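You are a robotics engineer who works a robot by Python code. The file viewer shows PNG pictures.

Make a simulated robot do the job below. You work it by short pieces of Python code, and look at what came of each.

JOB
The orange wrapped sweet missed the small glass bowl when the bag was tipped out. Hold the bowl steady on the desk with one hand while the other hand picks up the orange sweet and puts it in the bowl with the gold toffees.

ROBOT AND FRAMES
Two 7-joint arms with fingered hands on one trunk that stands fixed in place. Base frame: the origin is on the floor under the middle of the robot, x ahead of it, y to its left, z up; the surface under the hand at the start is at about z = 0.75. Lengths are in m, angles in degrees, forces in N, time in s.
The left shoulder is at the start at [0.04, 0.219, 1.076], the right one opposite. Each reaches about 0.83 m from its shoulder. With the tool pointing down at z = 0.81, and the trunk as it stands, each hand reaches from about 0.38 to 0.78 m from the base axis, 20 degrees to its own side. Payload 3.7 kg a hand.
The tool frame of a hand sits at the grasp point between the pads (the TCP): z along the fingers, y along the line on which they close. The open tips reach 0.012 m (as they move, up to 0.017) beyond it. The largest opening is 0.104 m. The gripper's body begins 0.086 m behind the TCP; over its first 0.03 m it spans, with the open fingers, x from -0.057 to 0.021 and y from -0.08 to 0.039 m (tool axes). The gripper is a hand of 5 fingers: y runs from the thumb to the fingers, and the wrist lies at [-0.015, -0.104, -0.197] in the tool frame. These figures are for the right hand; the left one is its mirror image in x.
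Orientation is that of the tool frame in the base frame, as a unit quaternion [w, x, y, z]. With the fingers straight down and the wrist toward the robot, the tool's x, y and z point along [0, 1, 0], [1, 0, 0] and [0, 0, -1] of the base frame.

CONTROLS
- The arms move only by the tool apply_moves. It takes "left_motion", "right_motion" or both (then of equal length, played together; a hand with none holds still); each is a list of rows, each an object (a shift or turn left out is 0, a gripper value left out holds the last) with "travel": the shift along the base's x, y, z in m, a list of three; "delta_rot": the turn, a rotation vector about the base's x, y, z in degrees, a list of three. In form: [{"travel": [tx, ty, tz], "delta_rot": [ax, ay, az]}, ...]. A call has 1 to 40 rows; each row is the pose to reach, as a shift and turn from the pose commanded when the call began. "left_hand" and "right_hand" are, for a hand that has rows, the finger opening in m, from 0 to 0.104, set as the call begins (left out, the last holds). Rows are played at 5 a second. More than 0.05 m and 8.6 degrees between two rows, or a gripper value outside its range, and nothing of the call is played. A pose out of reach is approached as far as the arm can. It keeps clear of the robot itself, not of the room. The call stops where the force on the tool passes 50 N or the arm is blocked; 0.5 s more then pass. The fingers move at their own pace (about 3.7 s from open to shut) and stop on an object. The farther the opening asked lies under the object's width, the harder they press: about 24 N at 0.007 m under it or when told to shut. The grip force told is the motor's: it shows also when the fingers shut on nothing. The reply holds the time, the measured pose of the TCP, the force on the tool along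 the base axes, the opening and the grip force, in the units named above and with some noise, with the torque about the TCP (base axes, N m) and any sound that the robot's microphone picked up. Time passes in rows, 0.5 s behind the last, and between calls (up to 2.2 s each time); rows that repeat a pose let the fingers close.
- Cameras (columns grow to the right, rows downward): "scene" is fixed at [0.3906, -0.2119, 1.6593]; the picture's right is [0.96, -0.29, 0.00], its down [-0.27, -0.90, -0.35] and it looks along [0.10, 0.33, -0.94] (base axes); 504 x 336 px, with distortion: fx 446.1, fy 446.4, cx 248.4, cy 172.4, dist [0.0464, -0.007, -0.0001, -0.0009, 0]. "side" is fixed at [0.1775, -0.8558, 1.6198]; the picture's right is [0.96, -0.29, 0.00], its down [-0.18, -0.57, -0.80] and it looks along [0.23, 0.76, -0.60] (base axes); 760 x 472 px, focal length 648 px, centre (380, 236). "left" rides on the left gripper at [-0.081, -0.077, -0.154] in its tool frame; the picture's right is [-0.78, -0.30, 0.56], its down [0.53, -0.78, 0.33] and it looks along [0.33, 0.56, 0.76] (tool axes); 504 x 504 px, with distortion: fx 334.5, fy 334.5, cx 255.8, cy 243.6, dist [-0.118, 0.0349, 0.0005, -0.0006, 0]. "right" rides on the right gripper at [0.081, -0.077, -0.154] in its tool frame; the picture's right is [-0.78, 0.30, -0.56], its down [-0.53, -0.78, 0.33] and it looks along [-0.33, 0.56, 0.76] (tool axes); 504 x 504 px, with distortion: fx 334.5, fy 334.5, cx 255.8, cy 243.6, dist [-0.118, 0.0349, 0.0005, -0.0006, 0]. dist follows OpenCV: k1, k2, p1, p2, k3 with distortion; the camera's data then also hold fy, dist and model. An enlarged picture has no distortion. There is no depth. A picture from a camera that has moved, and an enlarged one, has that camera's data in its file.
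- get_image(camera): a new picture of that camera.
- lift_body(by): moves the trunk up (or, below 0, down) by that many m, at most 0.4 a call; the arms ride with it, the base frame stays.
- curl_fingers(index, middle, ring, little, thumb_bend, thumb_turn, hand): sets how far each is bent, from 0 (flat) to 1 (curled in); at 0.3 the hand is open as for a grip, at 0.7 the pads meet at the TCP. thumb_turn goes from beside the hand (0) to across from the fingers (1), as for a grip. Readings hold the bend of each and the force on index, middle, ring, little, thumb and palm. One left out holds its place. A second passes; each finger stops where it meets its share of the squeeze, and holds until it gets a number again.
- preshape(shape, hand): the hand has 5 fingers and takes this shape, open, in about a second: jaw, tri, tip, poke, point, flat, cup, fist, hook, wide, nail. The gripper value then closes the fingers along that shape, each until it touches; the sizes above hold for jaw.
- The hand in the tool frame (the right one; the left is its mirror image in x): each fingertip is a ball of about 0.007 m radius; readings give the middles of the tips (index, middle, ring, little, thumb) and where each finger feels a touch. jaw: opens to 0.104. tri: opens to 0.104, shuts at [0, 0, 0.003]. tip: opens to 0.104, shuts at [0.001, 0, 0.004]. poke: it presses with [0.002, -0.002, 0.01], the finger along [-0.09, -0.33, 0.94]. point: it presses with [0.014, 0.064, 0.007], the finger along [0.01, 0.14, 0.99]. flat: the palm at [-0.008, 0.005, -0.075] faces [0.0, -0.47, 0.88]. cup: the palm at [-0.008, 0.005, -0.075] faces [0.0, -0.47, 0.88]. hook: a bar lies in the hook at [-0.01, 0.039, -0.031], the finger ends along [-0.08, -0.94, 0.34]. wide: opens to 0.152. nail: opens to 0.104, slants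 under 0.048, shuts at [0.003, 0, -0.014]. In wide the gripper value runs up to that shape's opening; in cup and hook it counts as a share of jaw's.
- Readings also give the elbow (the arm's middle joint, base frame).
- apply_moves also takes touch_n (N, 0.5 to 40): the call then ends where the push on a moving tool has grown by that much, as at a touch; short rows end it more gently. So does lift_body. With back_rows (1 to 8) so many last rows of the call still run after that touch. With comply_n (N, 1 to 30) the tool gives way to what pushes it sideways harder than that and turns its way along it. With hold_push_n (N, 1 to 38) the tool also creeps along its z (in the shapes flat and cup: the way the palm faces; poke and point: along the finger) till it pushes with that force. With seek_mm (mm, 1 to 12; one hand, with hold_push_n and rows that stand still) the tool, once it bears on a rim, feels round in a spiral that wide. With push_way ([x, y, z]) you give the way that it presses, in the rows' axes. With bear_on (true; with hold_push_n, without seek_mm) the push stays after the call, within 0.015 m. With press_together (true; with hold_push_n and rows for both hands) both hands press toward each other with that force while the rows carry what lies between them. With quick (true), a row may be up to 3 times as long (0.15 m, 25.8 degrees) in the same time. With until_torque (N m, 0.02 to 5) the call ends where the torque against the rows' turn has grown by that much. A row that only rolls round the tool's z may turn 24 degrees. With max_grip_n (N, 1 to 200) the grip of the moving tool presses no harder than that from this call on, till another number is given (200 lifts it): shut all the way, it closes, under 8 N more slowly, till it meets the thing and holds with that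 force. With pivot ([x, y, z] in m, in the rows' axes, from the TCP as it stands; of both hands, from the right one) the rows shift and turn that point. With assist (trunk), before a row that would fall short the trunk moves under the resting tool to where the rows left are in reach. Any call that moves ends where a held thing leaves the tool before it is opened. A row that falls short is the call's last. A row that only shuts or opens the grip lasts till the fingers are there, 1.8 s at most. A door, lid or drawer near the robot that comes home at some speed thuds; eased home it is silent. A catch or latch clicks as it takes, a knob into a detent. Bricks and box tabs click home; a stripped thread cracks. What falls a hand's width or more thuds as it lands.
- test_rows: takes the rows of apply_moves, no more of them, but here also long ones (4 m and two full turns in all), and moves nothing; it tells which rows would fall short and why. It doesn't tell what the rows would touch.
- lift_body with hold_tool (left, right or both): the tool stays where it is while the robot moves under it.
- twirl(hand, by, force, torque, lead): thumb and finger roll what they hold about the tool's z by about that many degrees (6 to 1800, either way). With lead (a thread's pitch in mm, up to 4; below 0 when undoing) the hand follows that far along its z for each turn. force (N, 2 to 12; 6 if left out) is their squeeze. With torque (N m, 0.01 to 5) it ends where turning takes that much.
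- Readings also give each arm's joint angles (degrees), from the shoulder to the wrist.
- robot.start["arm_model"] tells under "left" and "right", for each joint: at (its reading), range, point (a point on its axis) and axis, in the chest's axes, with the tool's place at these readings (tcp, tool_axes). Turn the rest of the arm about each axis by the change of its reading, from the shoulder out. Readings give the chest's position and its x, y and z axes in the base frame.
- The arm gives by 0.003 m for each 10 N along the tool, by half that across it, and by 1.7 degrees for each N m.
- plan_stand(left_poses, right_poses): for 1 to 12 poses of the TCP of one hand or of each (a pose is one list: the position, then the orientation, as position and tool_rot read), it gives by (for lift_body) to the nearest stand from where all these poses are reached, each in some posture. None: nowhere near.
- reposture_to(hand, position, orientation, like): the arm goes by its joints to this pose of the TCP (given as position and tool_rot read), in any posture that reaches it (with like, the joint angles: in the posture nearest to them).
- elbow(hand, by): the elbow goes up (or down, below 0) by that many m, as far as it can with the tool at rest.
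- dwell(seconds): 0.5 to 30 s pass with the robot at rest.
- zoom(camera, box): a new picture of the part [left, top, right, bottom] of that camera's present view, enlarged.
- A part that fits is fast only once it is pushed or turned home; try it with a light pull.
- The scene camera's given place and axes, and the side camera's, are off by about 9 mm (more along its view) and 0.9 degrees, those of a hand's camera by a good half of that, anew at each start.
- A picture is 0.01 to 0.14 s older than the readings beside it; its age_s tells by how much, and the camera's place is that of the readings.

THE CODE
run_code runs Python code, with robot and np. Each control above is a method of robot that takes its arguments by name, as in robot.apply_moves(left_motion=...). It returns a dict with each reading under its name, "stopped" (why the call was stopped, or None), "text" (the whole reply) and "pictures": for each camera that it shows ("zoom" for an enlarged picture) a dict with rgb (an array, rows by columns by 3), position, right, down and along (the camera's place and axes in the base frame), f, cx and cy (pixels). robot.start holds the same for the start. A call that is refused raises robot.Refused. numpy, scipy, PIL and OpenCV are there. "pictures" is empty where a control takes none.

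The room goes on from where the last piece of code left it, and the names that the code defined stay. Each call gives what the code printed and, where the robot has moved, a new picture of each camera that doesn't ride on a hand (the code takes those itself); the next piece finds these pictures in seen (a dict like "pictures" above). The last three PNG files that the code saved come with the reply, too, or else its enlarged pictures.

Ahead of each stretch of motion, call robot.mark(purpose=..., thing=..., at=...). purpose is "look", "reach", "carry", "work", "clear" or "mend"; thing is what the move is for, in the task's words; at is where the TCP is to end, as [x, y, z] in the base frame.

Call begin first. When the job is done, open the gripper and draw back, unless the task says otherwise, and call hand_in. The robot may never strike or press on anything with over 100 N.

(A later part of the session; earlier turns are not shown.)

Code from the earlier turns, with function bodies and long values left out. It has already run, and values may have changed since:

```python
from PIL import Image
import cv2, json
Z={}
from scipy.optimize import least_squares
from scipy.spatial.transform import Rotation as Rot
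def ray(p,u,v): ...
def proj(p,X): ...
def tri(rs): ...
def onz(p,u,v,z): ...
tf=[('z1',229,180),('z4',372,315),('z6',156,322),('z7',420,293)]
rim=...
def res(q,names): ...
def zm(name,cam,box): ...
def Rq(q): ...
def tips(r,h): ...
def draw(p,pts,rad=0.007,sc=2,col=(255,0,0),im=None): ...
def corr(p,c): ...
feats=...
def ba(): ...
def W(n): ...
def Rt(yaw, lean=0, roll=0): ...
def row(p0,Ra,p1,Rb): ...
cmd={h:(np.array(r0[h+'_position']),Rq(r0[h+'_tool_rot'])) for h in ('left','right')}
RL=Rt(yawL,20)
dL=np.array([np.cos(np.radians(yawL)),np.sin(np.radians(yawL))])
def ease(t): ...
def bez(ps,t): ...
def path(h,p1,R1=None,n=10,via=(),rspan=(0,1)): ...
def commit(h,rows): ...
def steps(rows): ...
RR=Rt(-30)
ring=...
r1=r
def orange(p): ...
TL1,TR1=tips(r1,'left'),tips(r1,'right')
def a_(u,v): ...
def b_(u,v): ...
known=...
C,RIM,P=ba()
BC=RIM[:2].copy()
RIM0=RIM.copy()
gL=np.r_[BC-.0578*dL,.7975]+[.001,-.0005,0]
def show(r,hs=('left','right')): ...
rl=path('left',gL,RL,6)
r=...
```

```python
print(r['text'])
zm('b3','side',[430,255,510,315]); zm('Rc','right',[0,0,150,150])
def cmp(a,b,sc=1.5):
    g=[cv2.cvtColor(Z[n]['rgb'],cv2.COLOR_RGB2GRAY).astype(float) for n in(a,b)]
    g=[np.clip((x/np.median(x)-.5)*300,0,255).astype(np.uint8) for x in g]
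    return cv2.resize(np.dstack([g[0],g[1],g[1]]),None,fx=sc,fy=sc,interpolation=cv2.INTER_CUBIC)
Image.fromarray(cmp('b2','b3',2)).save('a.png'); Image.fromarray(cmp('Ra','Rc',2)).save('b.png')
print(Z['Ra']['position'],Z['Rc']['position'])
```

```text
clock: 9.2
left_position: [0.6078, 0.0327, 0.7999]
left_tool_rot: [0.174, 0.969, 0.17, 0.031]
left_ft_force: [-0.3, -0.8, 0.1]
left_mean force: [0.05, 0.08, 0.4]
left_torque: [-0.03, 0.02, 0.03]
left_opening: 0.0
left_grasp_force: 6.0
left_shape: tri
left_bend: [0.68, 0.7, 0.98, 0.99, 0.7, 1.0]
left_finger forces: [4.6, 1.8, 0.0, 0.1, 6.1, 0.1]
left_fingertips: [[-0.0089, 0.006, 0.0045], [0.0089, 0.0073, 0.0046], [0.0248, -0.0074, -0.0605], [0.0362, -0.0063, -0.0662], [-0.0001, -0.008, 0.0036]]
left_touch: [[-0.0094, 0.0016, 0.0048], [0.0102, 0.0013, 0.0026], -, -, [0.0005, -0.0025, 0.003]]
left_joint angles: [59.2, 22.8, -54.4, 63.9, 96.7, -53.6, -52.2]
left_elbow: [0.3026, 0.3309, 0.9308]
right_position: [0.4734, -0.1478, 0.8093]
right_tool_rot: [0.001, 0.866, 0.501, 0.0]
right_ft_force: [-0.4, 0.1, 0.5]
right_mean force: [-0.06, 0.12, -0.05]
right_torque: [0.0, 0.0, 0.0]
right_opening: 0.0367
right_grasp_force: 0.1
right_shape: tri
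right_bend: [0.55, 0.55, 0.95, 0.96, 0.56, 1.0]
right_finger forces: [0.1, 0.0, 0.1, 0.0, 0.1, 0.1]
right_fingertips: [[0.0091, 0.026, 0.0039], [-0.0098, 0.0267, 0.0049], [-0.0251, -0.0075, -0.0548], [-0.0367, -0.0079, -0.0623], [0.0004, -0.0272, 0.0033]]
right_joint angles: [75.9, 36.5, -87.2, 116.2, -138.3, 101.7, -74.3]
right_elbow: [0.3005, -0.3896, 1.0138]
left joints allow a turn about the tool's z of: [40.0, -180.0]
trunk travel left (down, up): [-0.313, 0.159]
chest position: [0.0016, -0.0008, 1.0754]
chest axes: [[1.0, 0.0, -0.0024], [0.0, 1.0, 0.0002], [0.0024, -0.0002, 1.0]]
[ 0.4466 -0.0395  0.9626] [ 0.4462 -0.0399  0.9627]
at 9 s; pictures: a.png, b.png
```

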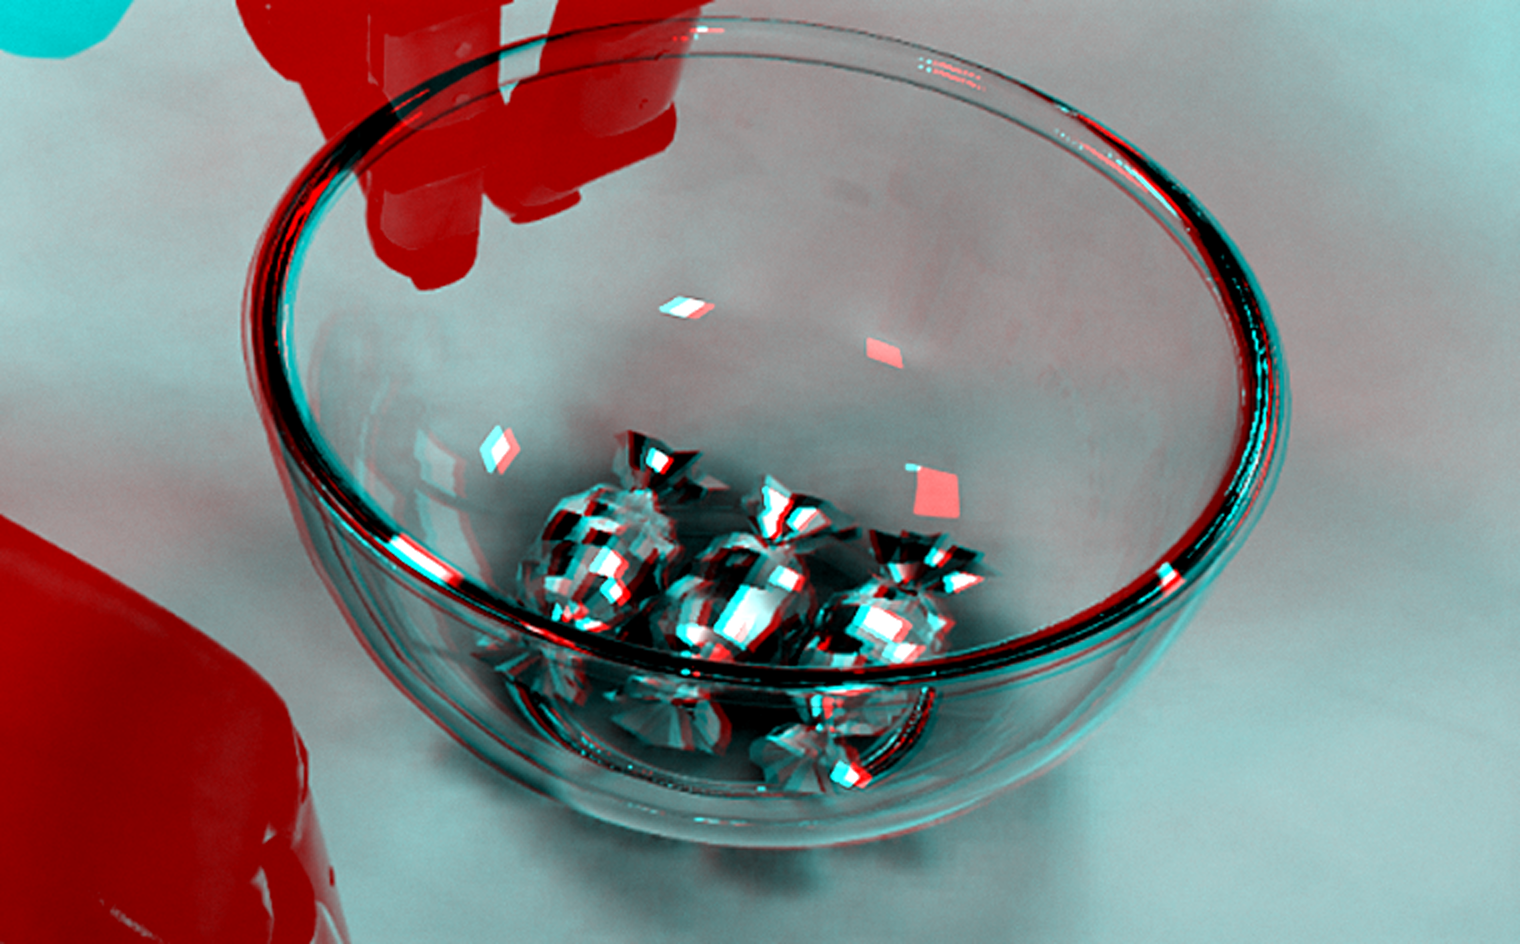

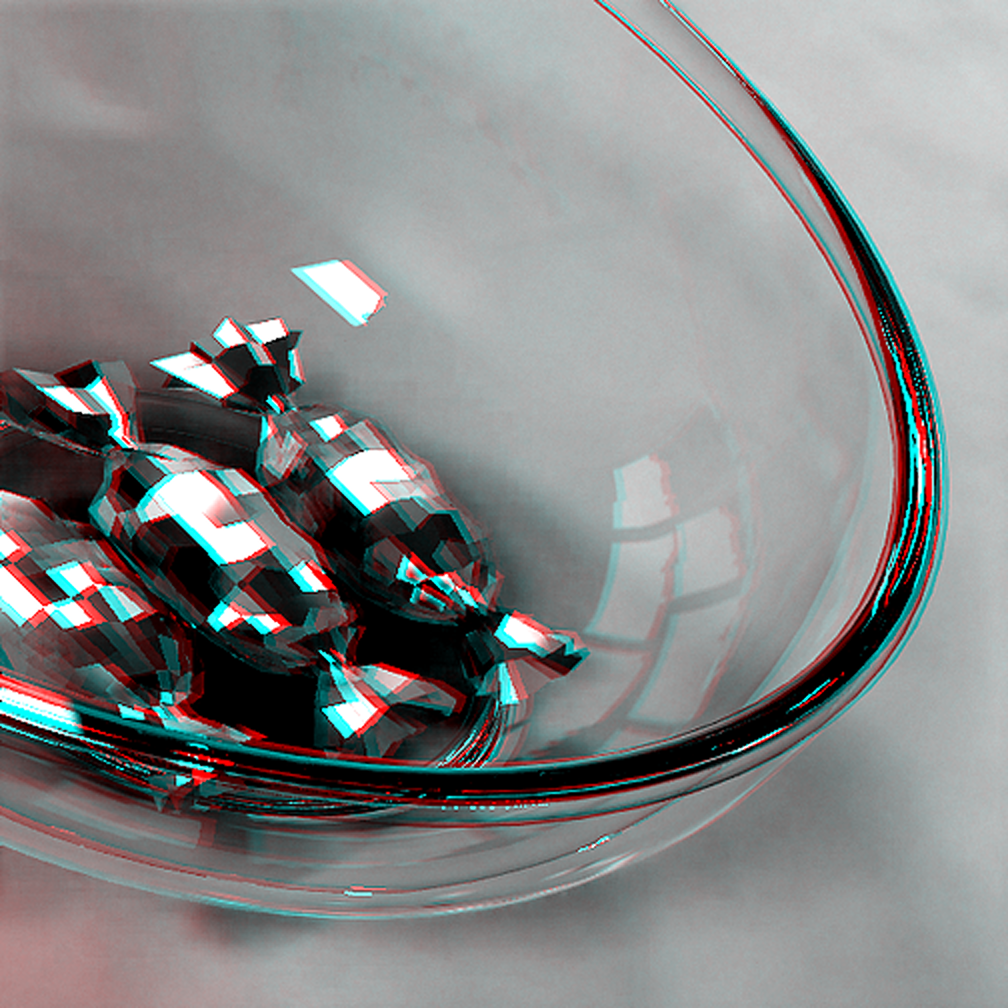

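```python
gR=np.array([.4726,-.1486,.7628])
robot.mark(purpose='reach',thing='orange wrapped sweet',at=gR.tolist())
rr=path('right',gR,RR,7)
r=robot.apply_moves(right_motion=rr,right_hand=.033); commit('right',rr); show(r)
zm('Ld','left',[370,60,500,190]); zm('Rd','right',[200,240,330,370]); rd=r
if r['stopped'] is None and max(r['right_finger forces'])<.6:
    r=robot.apply_moves(right_motion=[{'travel':[0,0,0]}],right_hand=0.0,max_grip_n=5); show(r)
zm('Le','left',[370,60,500,190]); zm('Re','right',[200,240,330,370])
Image.fromarray(np.vstack([np.hstack([Z['Ld']['rgb'],Z['Rd']['rgb']]),np.hstack([Z['Le']['rgb'],Z['Re']['rgb']])])).save('a.png')
```

```text
stopped: None clock 11.0
left_position: [0.6078, 0.0327, 0.7999]
left_tool_rot: [0.174, 0.969, 0.17, 0.031]
left_ft_force: [0.9, -0.5, 0.1]
left_torque: [-0.02, 0.02, 0.02]
left_opening: 0.0
left_grasp_force: 6.2
left_bend: [0.68, 0.7, 1.0, 1.0, 0.7, 1.0]
left_finger forces: [4.5, 1.9, 0.0, 0.2, 6.1, 0.0]
left_fingertips: [[-0.0089, 0.006, 0.0045], [0.0089, 0.0073, 0.0046], [0.0249, -0.0057, -0.0644], [0.0365, -0.0058, -0.0711], [-0.0001, -0.008, 0.0036]]
left_touch: [[-0.0089, 0.0006, 0.0048], [0.01, 0.0007, 0.0031], -, -, [0.0002, -0.0025, 0.003]]
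right_position: [0.471, -0.148, 0.7621]
right_tool_rot: [0.002, 0.866, 0.501, -0.001]
right_ft_force: [-0.6, -0.4, 0.7]
right_torque: [-0.02, -0.01, -0.01]
right_opening: 0.0321
right_grasp_force: 0.1
right_bend: [0.57, 0.57, 0.95, 0.96, 0.58, 1.0]
right_finger forces: [0.1, 0.1, 0.0, 0.0, 0.0, 0.1]
right_fingertips: [[0.0093, 0.0223, 0.0044], [-0.0089, 0.024, 0.0041], [-0.0251, -0.0075, -0.0548], [-0.036, -0.0075, -0.0623], [-0.0001, -0.0245, 0.0033]]
stopped: None clock 12.5
left_position: [0.6078, 0.0327, 0.7999]
left_tool_rot: [0.174, 0.969, 0.17, 0.031]
left_ft_force: [0.8, -0.6, 0.2]
left_mean force: [0.36, -0.34, 0.53]
left_torque: [-0.02, 0.03, 0.02]
left_opening: 0.0
left_grasp_force: 6.3
left_bend: [0.68, 0.7, 1.0, 1.0, 0.7, 1.0]
left_finger forces: [4.5, 1.8, 0.0, 0.0, 6.1, 0.0]
left_fingertips: [[-0.0089, 0.006, 0.0045], [0.0089, 0.0073, 0.0046], [0.0249, -0.0057, -0.0644], [0.0365, -0.0058, -0.0711], [-0.0001, -0.008, 0.0036]]
left_touch: [[-0.0088, 0.0011, 0.005], [0.0102, 0.0006, 0.0025], -, -, [-0.0004, -0.0016, 0.0027]]
right_position: [0.471, -0.1479, 0.7623]
right_tool_rot: [0.002, 0.866, 0.501, -0.001]
right_ft_force: [0.2, 0.4, 0.1]
right_mean force: [-0.15, -0.11, -0.03]
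right_torque: [-0.01, -0.03, -0.03]
right_opening: 0.0139
right_grasp_force: 5.1
right_bend: [0.66, 0.65, 0.98, 0.99, 0.64, 1.0]
right_finger forces: [2.4, 2.4, 0.1, 0.1, 4.6, 0.1]
right_fingertips: [[0.0085, 0.0118, 0.0039], [-0.0089, 0.0144, 0.0049], [-0.0246, -0.0064, -0.0599], [-0.0356, -0.0071, -0.066], [0.0003, -0.0149, 0.0029]]
right_touch: [[0.0055, 0.0071, 0.0053], [-0.0071, 0.0092, 0.0036], -, -, [-0.0011, -0.0084, 0.0029]]
at 12 s; pictures: scene, side, a.png
```

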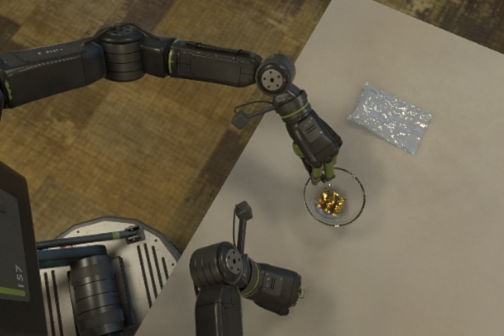

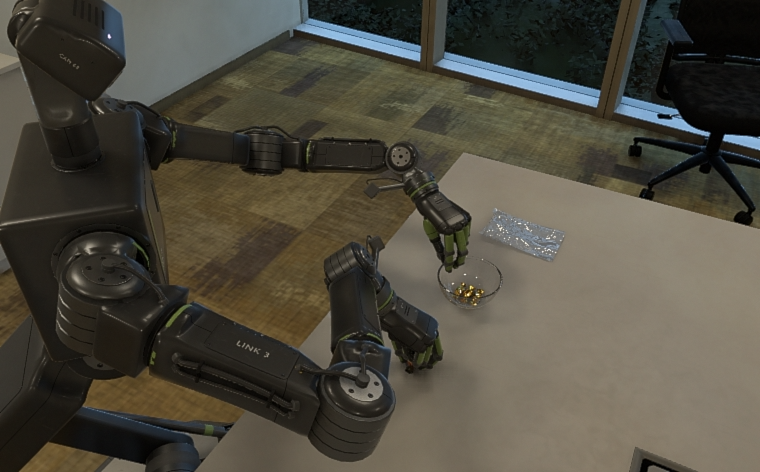

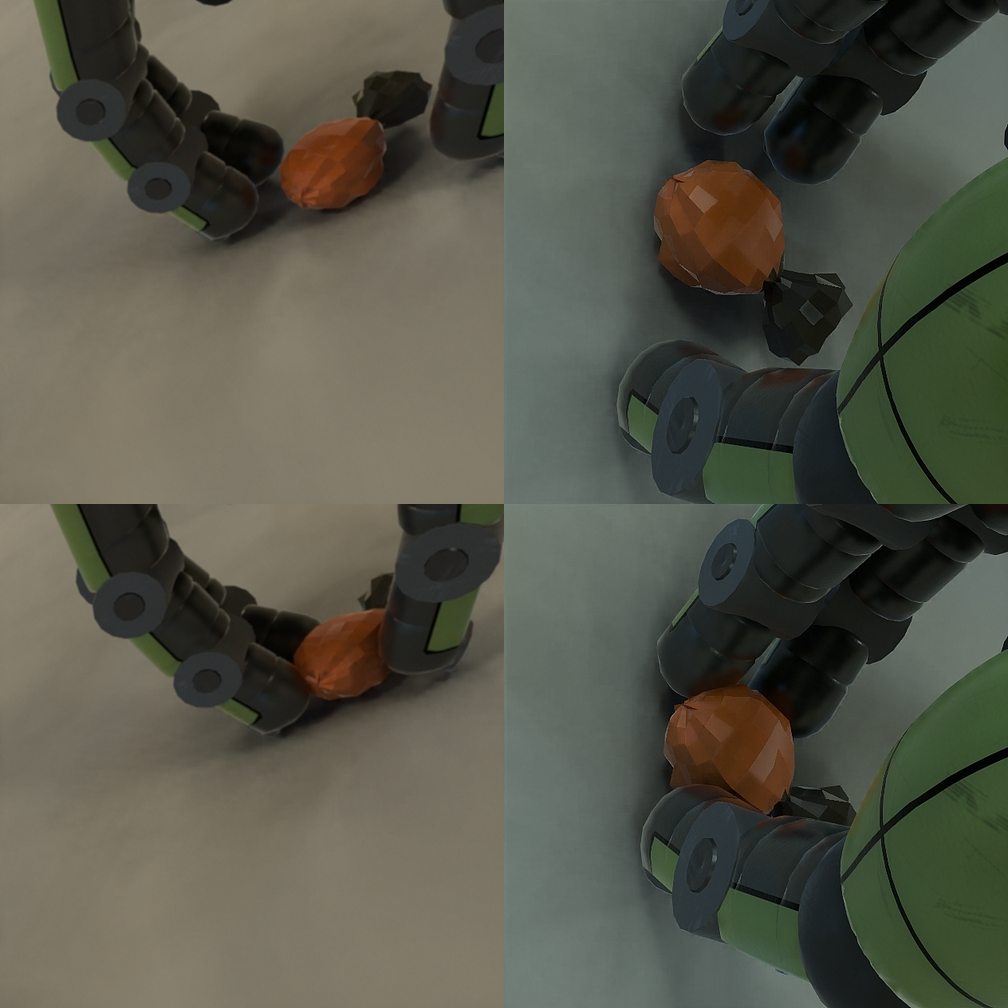

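```python
rg=r
pL,RLm=np.array(rg['left_position']),Rq(rg['left_tool_rot'])
def ontool(p,u,v,x,p0,R):
    o,d=ray(p,u,v); o=R.T@(o-p0); d=R.T@d; return o+d*(x-o[0])/d[0]
print('DIP',ontool(W('Lc'),289/1.5,431/1.5,-.017,pL,RLm),'PIP',ontool(W('Lc'),170/1.5,316/1.5,-.020,pL,RLm),'thumbIP',ontool(W('Lc'),283/1.5,643/1.5,-.011,pL,RLm))
# rough capsule model of the right hand (tool frame)
def seg(a,b,r0,r1=None,n=8):
    r1=r0 if r1 is None else r1
    return [np.r_[np.array(a)*(1-t)+np.array(b)*t,r0*(1-t)+r1*t] for t in np.linspace(0,1,n)]
def hand(o):
    h=o/2; S=[]
    for x,xm in((.009,.013),(-.009,-.008)):
        S+=seg([x,.007+h,.004],[x,.024+.8*h,-.009],.007,.009)+seg([x,.024+.8*h,-.009],[x,.039+.5*h,-.032],.009,.01)+seg([x,.039+.5*h,-.032],[xm,.03,-.075],.01,.012)
    S+=seg([0,-.008-h,.003],[0,-.02-.8*h,-.02],.009,.012)+seg([0,-.02-.8*h,-.02],[0,-.036,-.1],.012,.018)
    for x in(-.027,-.043):
        S+=seg([x,-.007,-.06],[x,0,-.042],.008)+seg([x,0,-.042],[x,.024,-.042],.009)+seg([x,.024,-.042],[x,.025,-.085],.01)
    for x in(.005,-.017,-.04): S+=seg([x,.02,-.088],[x*.6-.006,-.045,-.135],.018,.022)
    S+=seg([-.015,-.055,-.145],[-.015,-.104,-.197],.035,.045)
    S+=seg([.081,-.077,-.16],[.085,-.085,-.17],.025,n=2)+seg([.085,-.085,-.17],[0,-.09,-.18],.012)
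    return np.array(S)
HL=hand(0)*[-1,1,1,1]; HL[:,:3]=pL+HL[:,:3]@RLm.T
BC=RIM0[:2]+[-.001,.0003]
prof=[(.755,.030),(.76,.037),(.765,.042),(.77,.046),(.775,.049),(.78,.051),(.785,.053),(.79,.0545),(.795,.0555),(.8,.0565),(.807,.057),(.807,.062)]
BW=np.vstack([ring([*BC,z,rr_],72) for z,rr_ in prof])
from scipy.spatial.distance import cdist
def clear(p,R,o=.032):
    H=hand(o); H[:,:3]=p+H[:,:3]@R.T
    return (cdist(H[:,:3],HL[:,:3])-H[:,3:]-HL[:,3]).min().round(4),(cdist(H[:,:3],BW)-H[:,3:]).min().round(4)
for yaw in (10,25,40):
  for roll in (0,10):
    for off in (.008,.016):
        print(yaw,roll,off,[tuple(map(float,clear(np.r_[BC+off*dL,z],Rt(yaw,0,roll)))) for z in (.785,.81,.84)])
print(Rt(25,0,10)[:,2])
zm('Sc','side',[330,110,530,380]); zm('Cc','scene',[220,60,400,330])
H=hand(.014); H[:,:3]=np.array(rg['right_position'])+H[:,:3]@Rq(rg['right_tool_rot']).T
for n,f in(('Sc','a.png'),('Cc','b.png')):
    im=None
    for s in np.vstack([HL,H])[::3]: im=draw(W(n),s[:3],rad=s[3],im=im)
    Image.fromarray(im).save(f)
```

```text
DIP [-0.017   0.0146 -0.0074] PIP [-0.02    0.0196 -0.0352] thumbIP [-0.011  -0.015  -0.0172]
10 0 0.008 [(0.0175, -0.0005), (0.0189, 0.0104), (0.0196, 0.0329)]
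10 0 0.016 [(0.0241, -0.0041), (0.0257, 0.0069), (0.0269, 0.029)]
10 10 0.008 [(0.0265, -0.0028), (0.024, 0.0089), (0.0199, 0.0318)]
10 10 0.016 [(0.0335, -0.0068), (0.0309, 0.0051), (0.0273, 0.0281)]
25 0 0.008 [(0.0137, 0.0013), (0.0225, 0.0119), (0.0162, 0.034)]
25 0 0.016 [(0.0198, -0.0014), (0.0278, 0.0092), (0.0234, 0.0307)]
25 10 0.008 [(0.0238, -0.0013), (0.0225, 0.0105), (0.0154, 0.0329)]
25 10 0.016 [(0.0305, -0.0042), (0.0298, 0.0075), (0.0227, 0.0299)]
40 0 0.008 [(0.0053, 0.0032), (0.0131, 0.0136), (0.0092, 0.0329)]
40 0 0.016 [(0.0111, 0.0024), (0.0178, 0.0123), (0.016, 0.0294)]
40 10 0.008 [(0.0156, 0.0005), (0.0156, 0.0123), (0.009, 0.033)]
40 10 0.016 [(0.0219, -0.0009), (0.0222, 0.0106), (0.0162, 0.0296)]
[-0.0734  0.1574 -0.9848]
at 12 s; pictures: a.png, b.png
```

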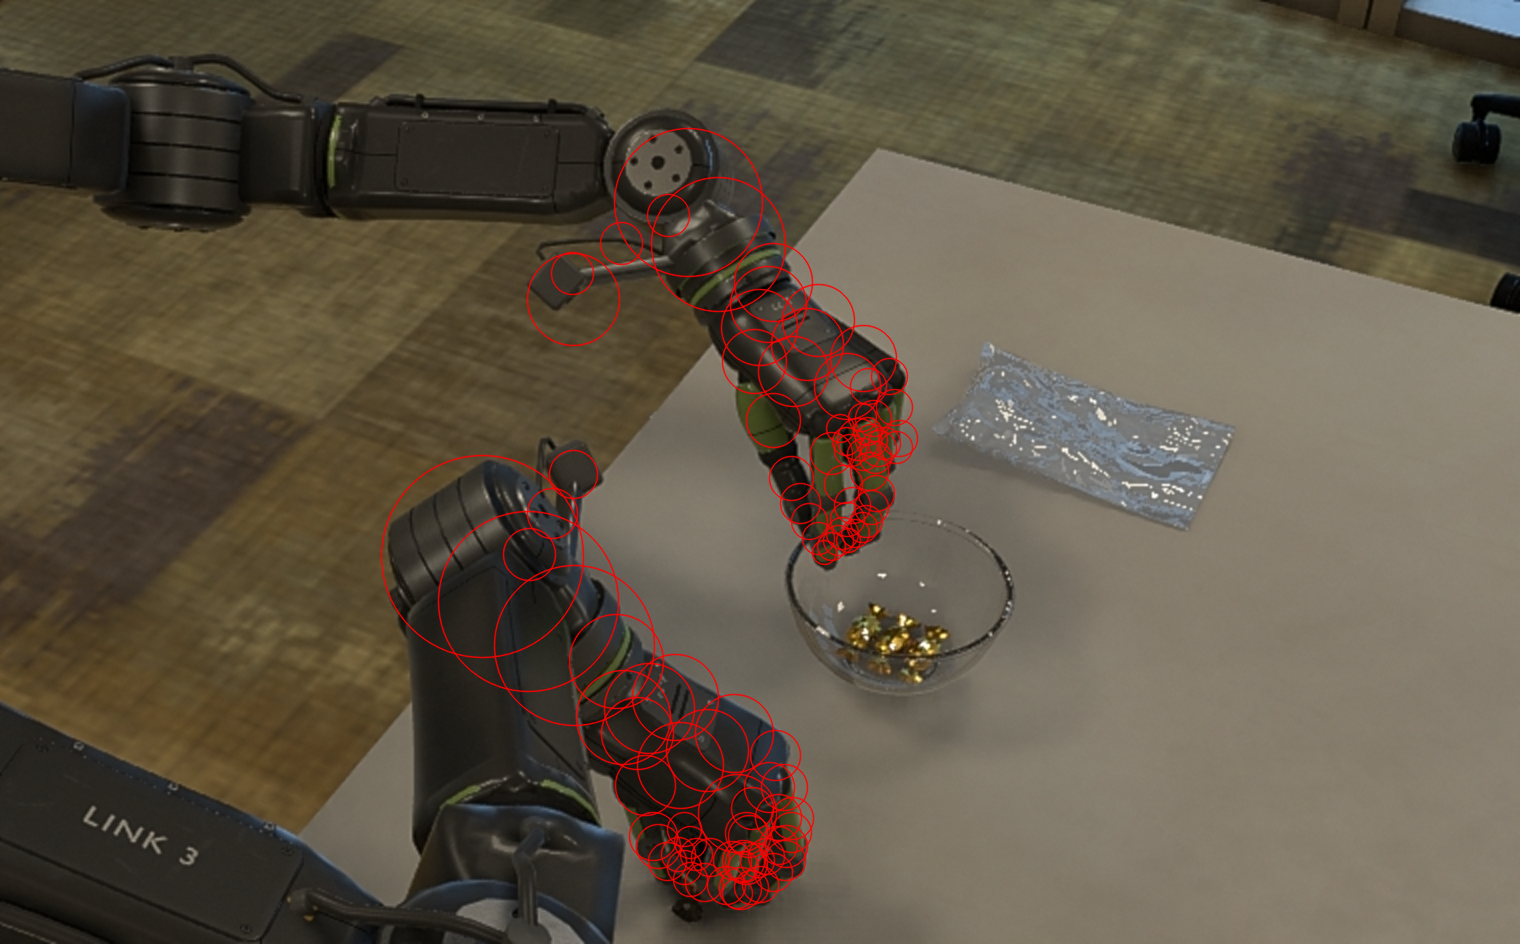

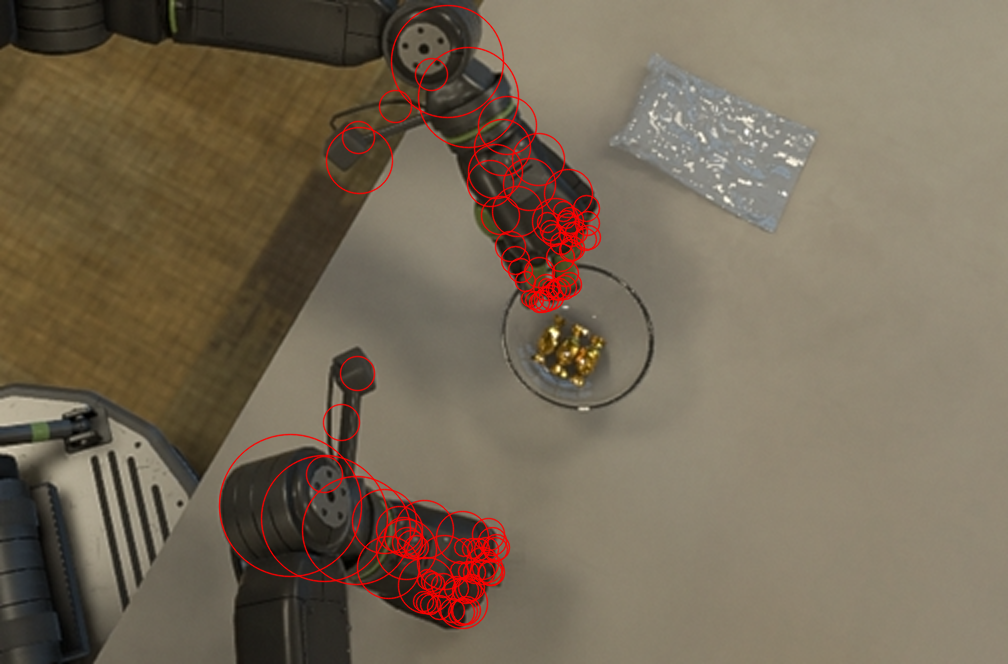

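```python
def hand(o):
    h=o/2; S=[]
    for x,xm,yd,yp in((.009,.013,.015,.021),(-.009,-.008,.021,.033)):
        S+=seg([x,.007+h,.004],[x,yd+.9*h,-.008],.007,.008)+seg([x,yd+.9*h,-.008],[x,yp+.6*h,-.034],.008,.01)+seg([x,yp+.6*h,-.034],[xm,.03,-.075],.01,.012)
    S+=seg([0,-.008-h,.003],[0,-.016-.8*h,-.018],.009,.012)+seg([0,-.016-.8*h,-.018],[0,-.036,-.1],.012,.018)
    for x in(-.027,-.043):
        S+=seg([x,-.007,-.06],[x,0,-.042],.008)+seg([x,0,-.042],[x,.024,-.042],.009)+seg([x,.024,-.042],[x,.025,-.085],.01)
    for x in(.005,-.017,-.04): S+=seg([x,.02,-.088],[x*.6-.006,-.045,-.135],.018,.022)
    S+=seg([-.015,-.055,-.145],[-.015,-.104,-.197],.035,.045)
    S+=seg([.081,-.077,-.16],[.085,-.085,-.17],.025,n=2)+seg([.085,-.085,-.17],[0,-.09,-.18],.012)
    S+=seg([0,0,.004],[-.02,-.006,.004],.011,n=2)
    return np.array(S)
HL=hand(0)[:-2]*[-1,1,1,1]; HL[:,:3]=pL+HL[:,:3]@RLm.T
RB=Rt(15); eR=np.r_[BC+.008*dL,.787]-.002*RB[:,1]
rr=path('right',eR,RB,20,via=[gR+[0,0,.12],eR+[0,0,.14]],rspan=(.1,.8))
print(eR,steps(rr))
for w in rr:
    p=cmd['right'][0]+w['travel']; R=Rot.from_rotvec(w['delta_rot'],degrees=True).as_matrix()@cmd['right'][1]
    print(p,clear(p,R,.014))
print(clear(eR,RB,.032))
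print(robot.test_rows(right_motion=rr)['text'])
```

```text
[ 0.6287 -0.0295  0.787 ] (np.float64(0.022699134373151804), np.float64(4.78862973760933))
[ 0.4726 -0.1486  0.7654] (np.float64(0.1149), np.float64(0.1095))
[ 0.473  -0.1483  0.7727] (np.float64(0.1153), np.float64(0.1103))
[ 0.4743 -0.1473  0.7838] (np.float64(0.1164), np.float64(0.1103))
[ 0.4773 -0.145   0.7977] (np.float64(0.1186), np.float64(0.1078))
[ 0.4828 -0.1408  0.8131] (np.float64(0.1212), np.float64(0.102))
[ 0.4913 -0.1343  0.8289] (np.float64(0.1239), np.float64(0.094))
[ 0.5028 -0.1256  0.8438] (np.float64(0.1248), np.float64(0.0848))
[ 0.517  -0.1147  0.8566] (np.float64(0.1246), np.float64(0.0744))
[ 0.5333 -0.1023  0.8664] (np.float64(0.1077), np.float64(0.0654))
[ 0.5507 -0.0891  0.8724] (np.float64(0.0894), np.float64(0.0591))
[ 0.568  -0.0758  0.874 ] (np.float64(0.0725), np.float64(0.0548))
[ 0.5843 -0.0634  0.8711] (np.float64(0.0586), np.float64(0.0491))
[ 0.5985 -0.0525  0.8639] (np.float64(0.0455), np.float64(0.0419))
[ 0.61   -0.0438  0.853 ] (np.float64(0.0329), np.float64(0.0321))
[ 0.6185 -0.0373  0.8395] (np.float64(0.0256), np.float64(0.0232))
[ 0.624  -0.0331  0.8248] (np.float64(0.0231), np.float64(0.0169))
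[ 0.6271 -0.0308  0.8105] (np.float64(0.0225), np.float64(0.0158))
[ 0.6284 -0.0298  0.7983] (np.float64(0.0216), np.float64(0.0146))
[ 0.6287 -0.0295  0.79  ] (np.float64(0.021), np.float64(0.0119))
[ 0.6287 -0.0295  0.787 ] (np.float64(0.0208), np.float64(0.0105))
(np.float64(0.0217), np.float64(0.0063))
every row is in reach
right fingertips at the last pose, as now bent (base frame): [[0.637, -0.017, 0.784], [0.643, -0.034, 0.784], [0.627, -0.055, 0.848], [0.63, -0.065, 0.854], [0.613, -0.033, 0.785]]
at 12 s; pictures: scene, side
```

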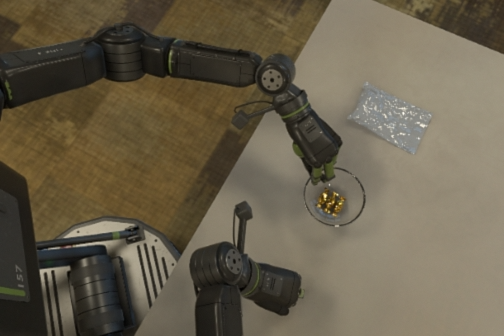

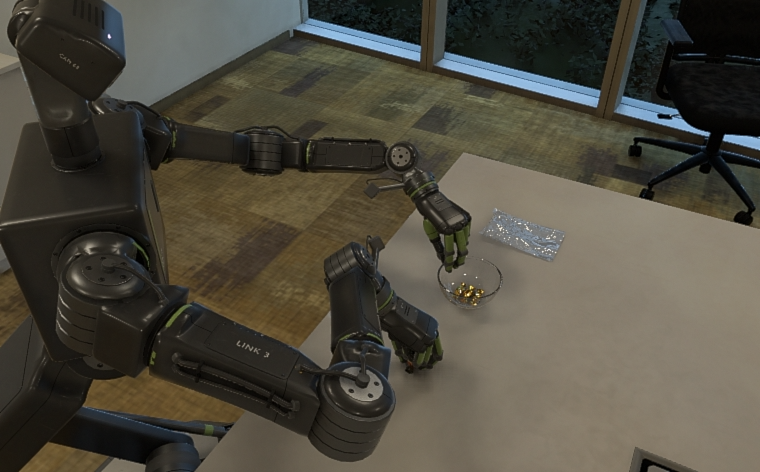

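```python
robot.mark(purpose='carry',thing='orange wrapped sweet',at=eR.tolist())
r=robot.apply_moves(right_motion=rr); commit('right',rr); show(r)
zm('Sd','side',[400,190,540,320]); zm('Lf','left',[200,150,380,330]); zm('Rf','right',[130,190,350,410])
Image.fromarray(np.hstack([draw(Z[n],np.zeros((0,3)),sc=1.5) for n in('Lf','Rf')])).save('a.png')
Image.fromarray(draw(W('Sd'),ring(RIM0,90),rad=.0003,sc=1.5)).save('b.png')
```

```text
stopped: stopped in row 9 (right hand): the held thing left the tool; the commanded pose is now the measured one clock 14.7
left_position: [0.608, 0.0329, 0.7998]
left_tool_rot: [0.174, 0.969, 0.17, 0.031]
left_ft_force: [0.7, -0.3, 0.4]
left_torque: [0.0, 0.01, 0.01]
left_opening: 0.0
left_grasp_force: 6.5
left_bend: [0.69, 0.7, 1.0, 1.0, 0.7, 1.0]
left_finger forces: [5.2, 1.9, 0.0, 0.1, 6.6, 0.0]
left_fingertips: [[-0.0097, 0.0057, 0.0053], [0.008, 0.0064, 0.0036], [0.0254, -0.0043, -0.066], [0.0365, -0.0058, -0.0711], [-0.0001, -0.008, 0.0036]]
left_touch: [[-0.0102, 0.0006, 0.0037], [0.0097, 0.0013, 0.0048], -, -, [0.0003, -0.0021, 0.0037]]
right_position: [0.5275, -0.1037, 0.8652]
right_tool_rot: [0.002, 0.759, 0.652, 0.0]
right_ft_force: [0.2, -0.3, -0.1]
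right_torque: [0.0, -0.03, 0.01]
right_opening: 0.0019
right_grasp_force: 0.0
right_bend: [0.69, 0.69, 0.95, 0.96, 0.68, 1.0]
right_finger forces: [0.1, 0.0, 0.0, 0.0, 0.1, 0.1]
right_fingertips: [[0.0086, 0.0058, 0.0048], [-0.0085, 0.0078, 0.0039], [-0.0249, -0.0063, -0.055], [-0.0353, -0.0081, -0.0621], [-0.0001, -0.0108, 0.003]]
stopped in row 9 (right hand): the held thing left the tool; the commanded pose is now the measured one
at 15 s; pictures: scene, side, a.png, b.png
```

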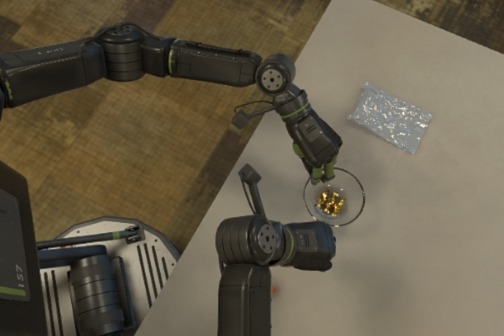

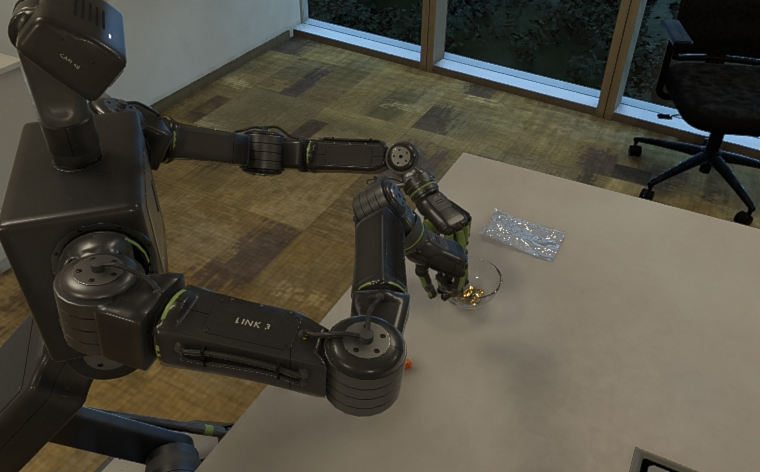

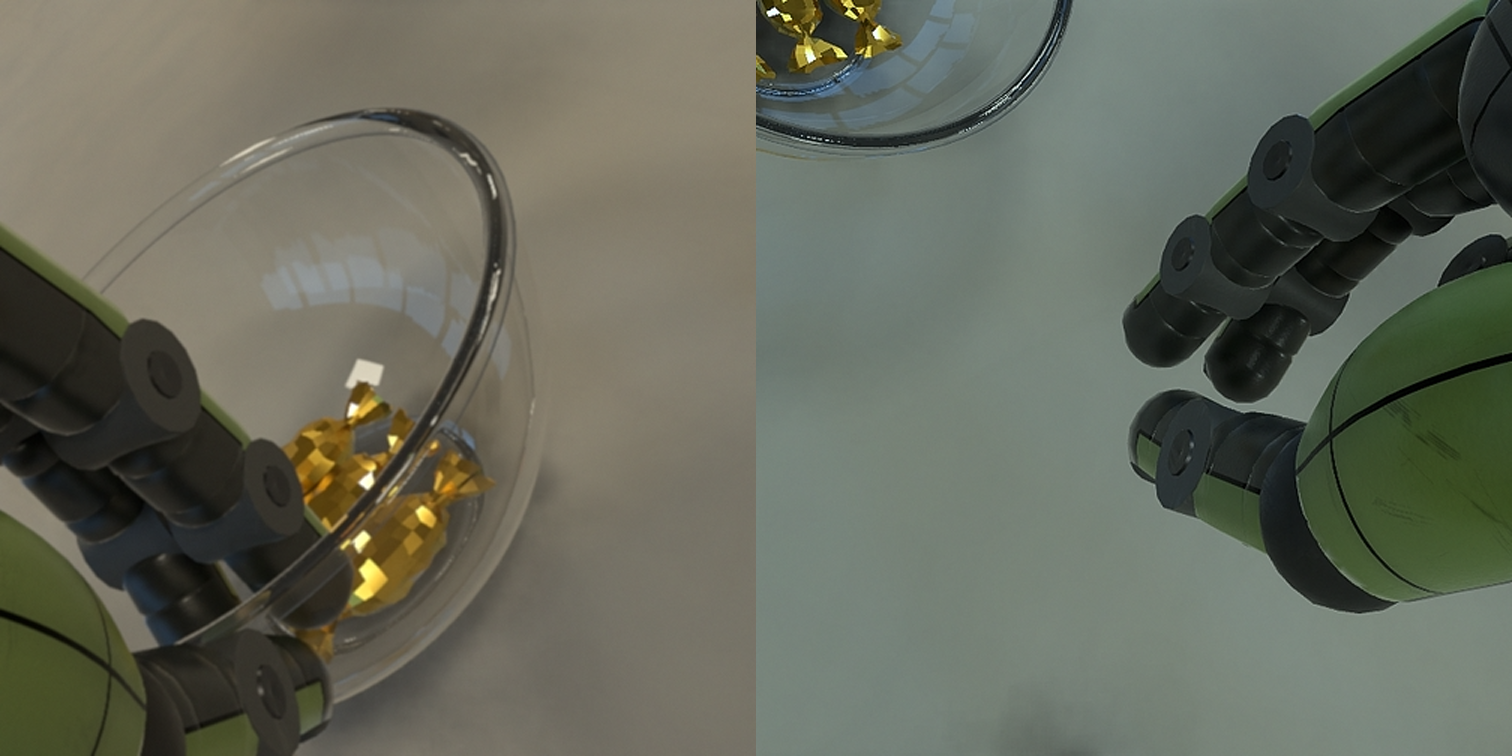

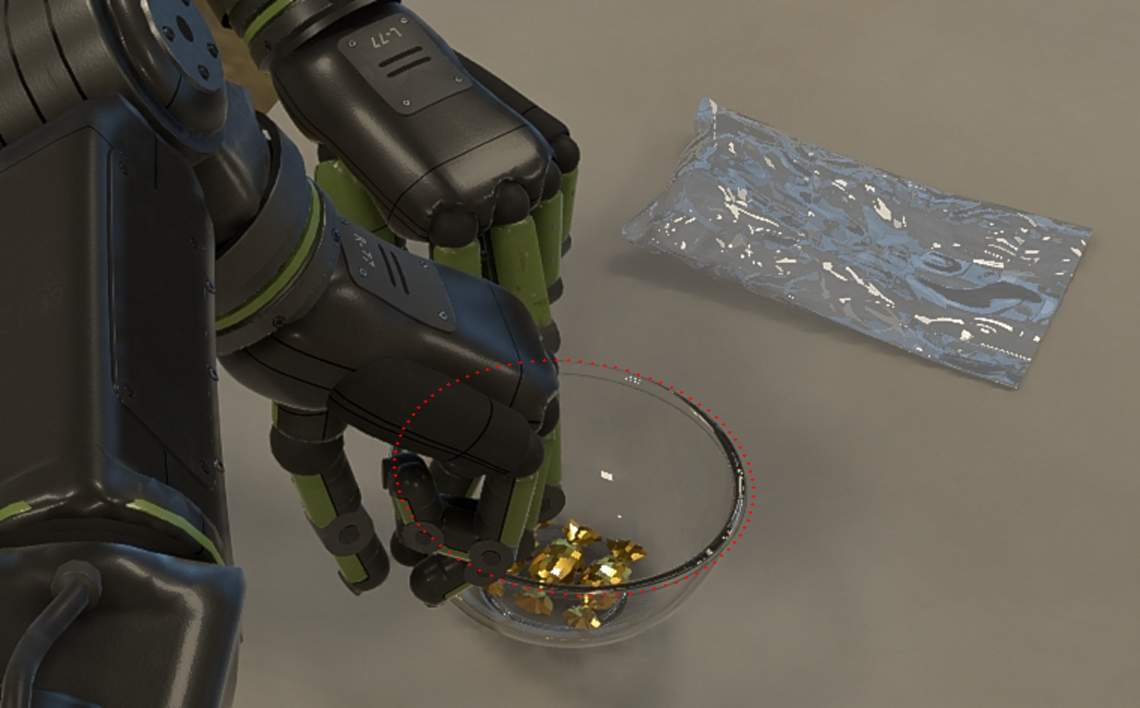

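```python
rs=r
cmd['right']=(np.array(r['right_position']),Rq(r['right_tool_rot']))
print(r['text'])
zm('Lg','left',[390,40,504,154]); zm('Se','side',[380,340,440,390]); zm('Ce','scene',[250,265,300,315]); zm('Cf','scene',[290,150,386,246])
Z['R2']=robot.get_image(camera='right')['pictures']['right'];Z['R2']['cam']='right'
Image.fromarray(np.hstack([draw(W(n),P['sweet'],rad=.01,sc=1.5) for n in('Lg','R2')])).save('a.png')
Image.fromarray(np.vstack([draw(W('Se'),P['sweet'],rad=.01,sc=1),cv2.resize(draw(W('Ce'),P['sweet'],rad=.01,sc=2),(760,500))])).save('b.png')
Image.fromarray(cmp('z1','Cf',2)).save('c.png')
```

```text
clock: 14.7
left_position: [0.608, 0.0329, 0.7998]
left_tool_rot: [0.174, 0.969, 0.17, 0.031]
left_ft_force: [0.7, -0.3, 0.4]
left_torque: [0.0, 0.01, 0.01]
left_opening: 0.0
left_grasp_force: 6.5
left_shape: tri
left_bend: [0.69, 0.7, 1.0, 1.0, 0.7, 1.0]
left_finger forces: [5.2, 1.9, 0.0, 0.1, 6.6, 0.0]
left_fingertips: [[-0.0097, 0.0057, 0.0053], [0.008, 0.0064, 0.0036], [0.0254, -0.0043, -0.066], [0.0365, -0.0058, -0.0711], [-0.0001, -0.008, 0.0036]]
left_touch: [[-0.0102, 0.0006, 0.0037], [0.0097, 0.0013, 0.0048], -, -, [0.0003, -0.0021, 0.0037]]
left_joint angles: [59.2, 22.9, -54.5, 64.0, 96.7, -53.5, -52.1]
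left_elbow: [0.3026, 0.3309, 0.9308]
right_position: [0.5275, -0.1037, 0.8652]
right_tool_rot: [0.002, 0.759, 0.652, 0.0]
right_ft_force: [0.2, -0.3, -0.1]
right_torque: [0.0, -0.03, 0.01]
right_opening: 0.0019
right_grasp_force: 0.0
right_shape: tri
right_bend: [0.69, 0.69, 0.95, 0.96, 0.68, 1.0]
right_finger forces: [0.1, 0.0, 0.0, 0.0, 0.1, 0.1]
right_fingertips: [[0.0086, 0.0058, 0.0048], [-0.0085, 0.0078, 0.0039], [-0.0249, -0.0063, -0.055], [-0.0353, -0.0081, -0.0621], [-0.0001, -0.0108, 0.003]]
right_joint angles: [83.7, 33.2, -84.6, 106.7, -131.5, 87.8, -98.7]
right_elbow: [0.3126, -0.3779, 1.0496]
right joints allow a turn about the tool's z of: [290.0, -50.0]
trunk travel left (down, up): [-0.314, 0.158]
chest position: [0.0019, -0.0005, 1.0754]
chest axes: [[1.0, 0.0, -0.0027], [0.0, 1.0, -0.0001], [0.0027, 0.0001, 1.0]]
stopped in row 9 (right hand): the held thing left the tool; the commanded pose is now the measured one
at 15 s; pictures: a.png, b.png, c.png
```

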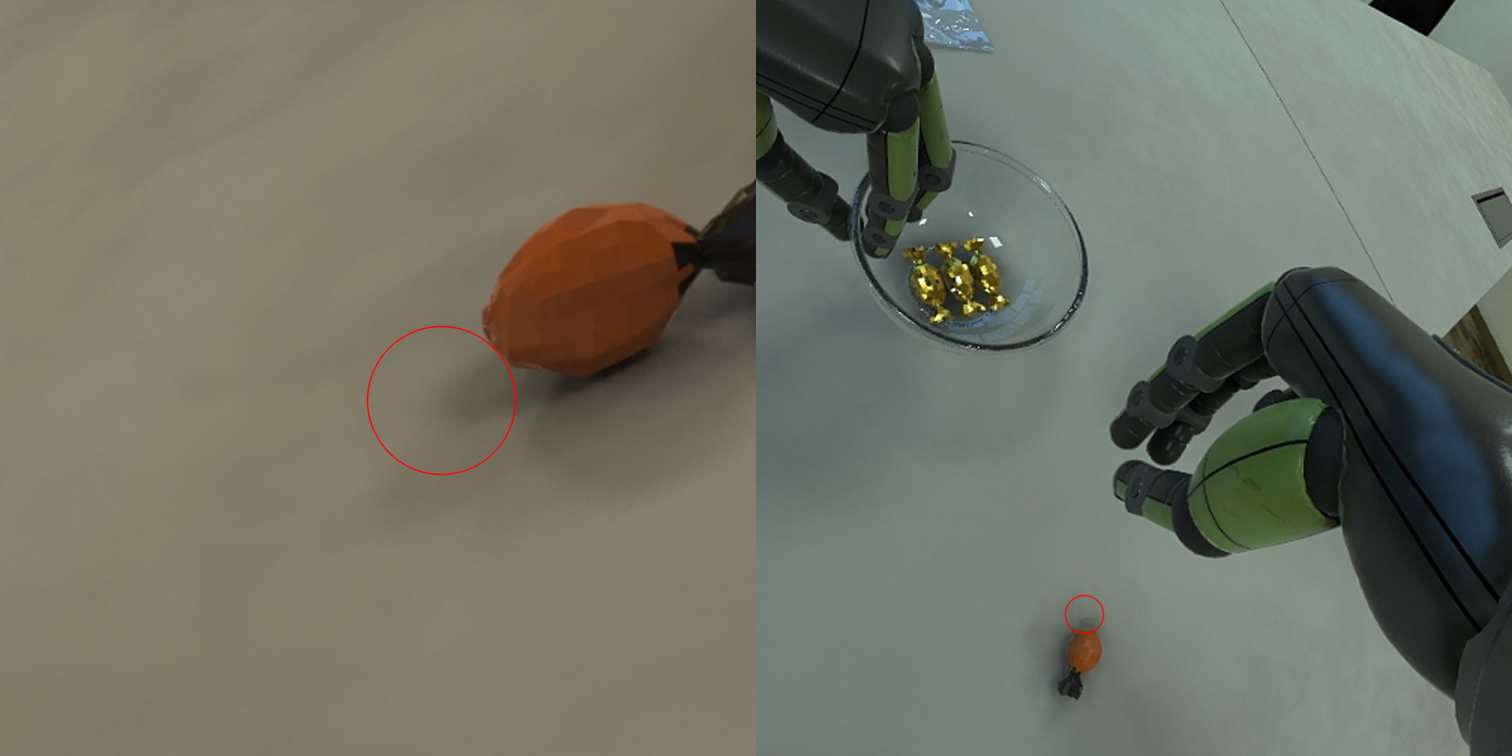

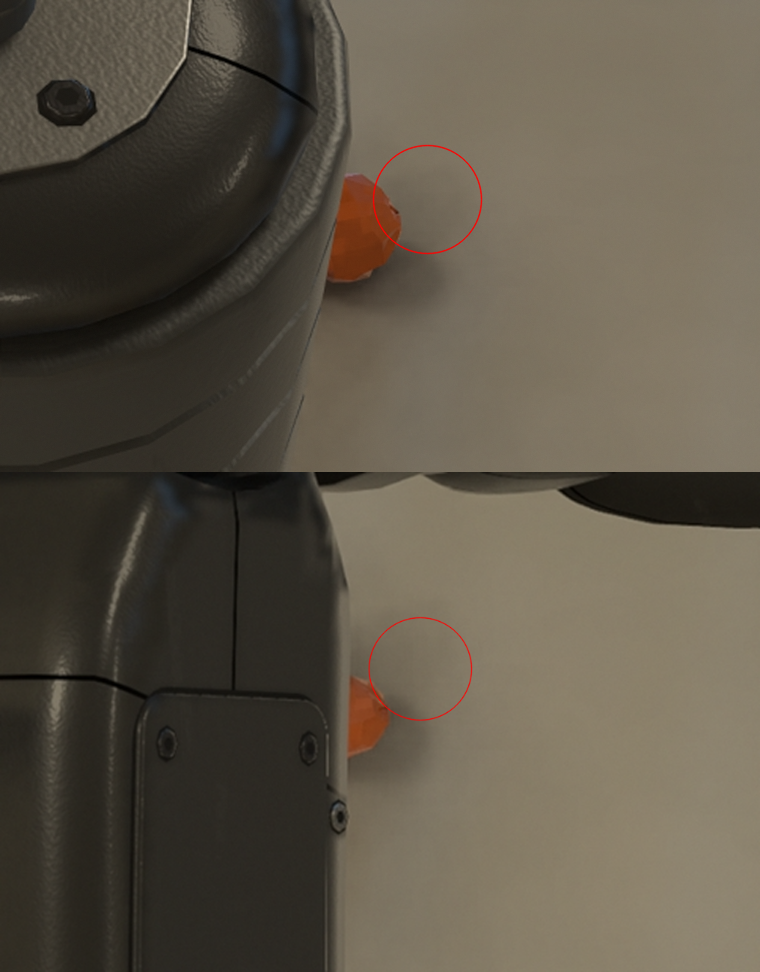

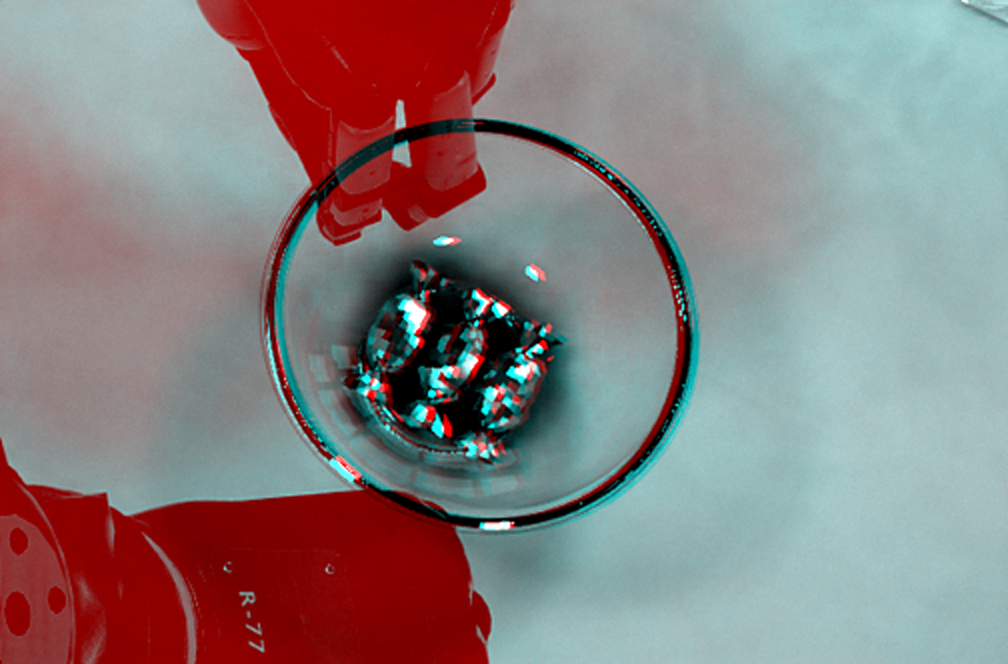

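```python
zm('Rg','right',[177,400,257,480]); zm('Lh','left',[434,48,504,118])
Image.fromarray(np.hstack([draw(Z[n],np.zeros((0,3)),sc=1.5) for n in('Lh','Rg')])).save('a.png')
oc={n:orange(Z[n]) for n in('Lh','Rg')}; print(oc)
print(tri([ray(W(n),*oc[n][:2]) for n in oc]))
def hull(n,vmin=35):
    h=cv2.cvtColor(Z[n]['rgb'],cv2.COLOR_RGB2HSV); m=((h[...,0]<17)&(h[...,1]>125)&(h[...,2]>vmin)).astype(np.uint8)
    cs,_=cv2.findContours(m,cv2.RETR_EXTERNAL,cv2.CHAIN_APPROX_NONE); c=cv2.convexHull(max(cs,key=cv2.contourArea))
    m=np.zeros_like(m); cv2.fillConvexPoly(m,c,1); c=cv2.findContours(m,cv2.RETR_EXTERNAL,cv2.CHAIN_APPROX_NONE)[0][0][:,0]
    return c[::max(1,len(c)//50)]
def rays(n): p=W(n); return p['position'],np.array([ray(p,u,v)[1] for u,v in hull(n)])
def eres(c,R,ax,o,D):
    o=(R.T@(o-c))/ax; D=(D@R)/ax; D=D/np.linalg.norm(D,axis=1)[:,None]
    return np.linalg.norm(np.cross(o,D),axis=1)-1
def fit(names,c0,yaw,roll):
    RS=[rays(n) for n in names]
    def f(x):
        R=Rot.from_euler('ZX',x[3:5],degrees=True).as_matrix(); off=x[8:].reshape(-1,3)
        return np.concatenate([eres(x[:3]+off[i],R,x[5:8],*RS[i])/.04 for i in range(len(RS))]+[off.ravel()/.001,[(x[3]-yaw)/1]])
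    s=least_squares(f,np.r_[c0,yaw,roll,.012,.0105,.0085,np.zeros(3*len(RS))],x_scale=np.r_[.001,.001,.001,5,5,np.full(3+3*len(RS),.001)])
    return s.x
print('before',fit(['z3','z5','Lb','Rb'],P['sweet'],45,0))
print('now',fit(['Lh','Rg'],[.455,-.152,.76],15,80))
```

```text
{'Lh': (331.1343256459393, 248.1302121192097, np.float64(98.1527738540211)), 'Rg': (267.861601931095, 207.57062980030722, np.float64(77.74258140758336))}
(array([ 0.4556, -0.1515,  0.7616]), [0.0002, 0.0002])
before [  0.474   -0.1484   0.7585  45.1001 203.2087   0.0105   0.0098   0.0093
  -0.0006  -0.0002  -0.0004  -0.      -0.0003  -0.0006   0.0004   0.0002
  -0.0002   0.0003   0.0003   0.0011]
now [  0.4559  -0.1516   0.761   10.5662 120.1636   0.011    0.0098   0.0069
  -0.0001   0.0004   0.0005   0.0001  -0.0004  -0.0005]
at 15 s; pictures: a.png
```

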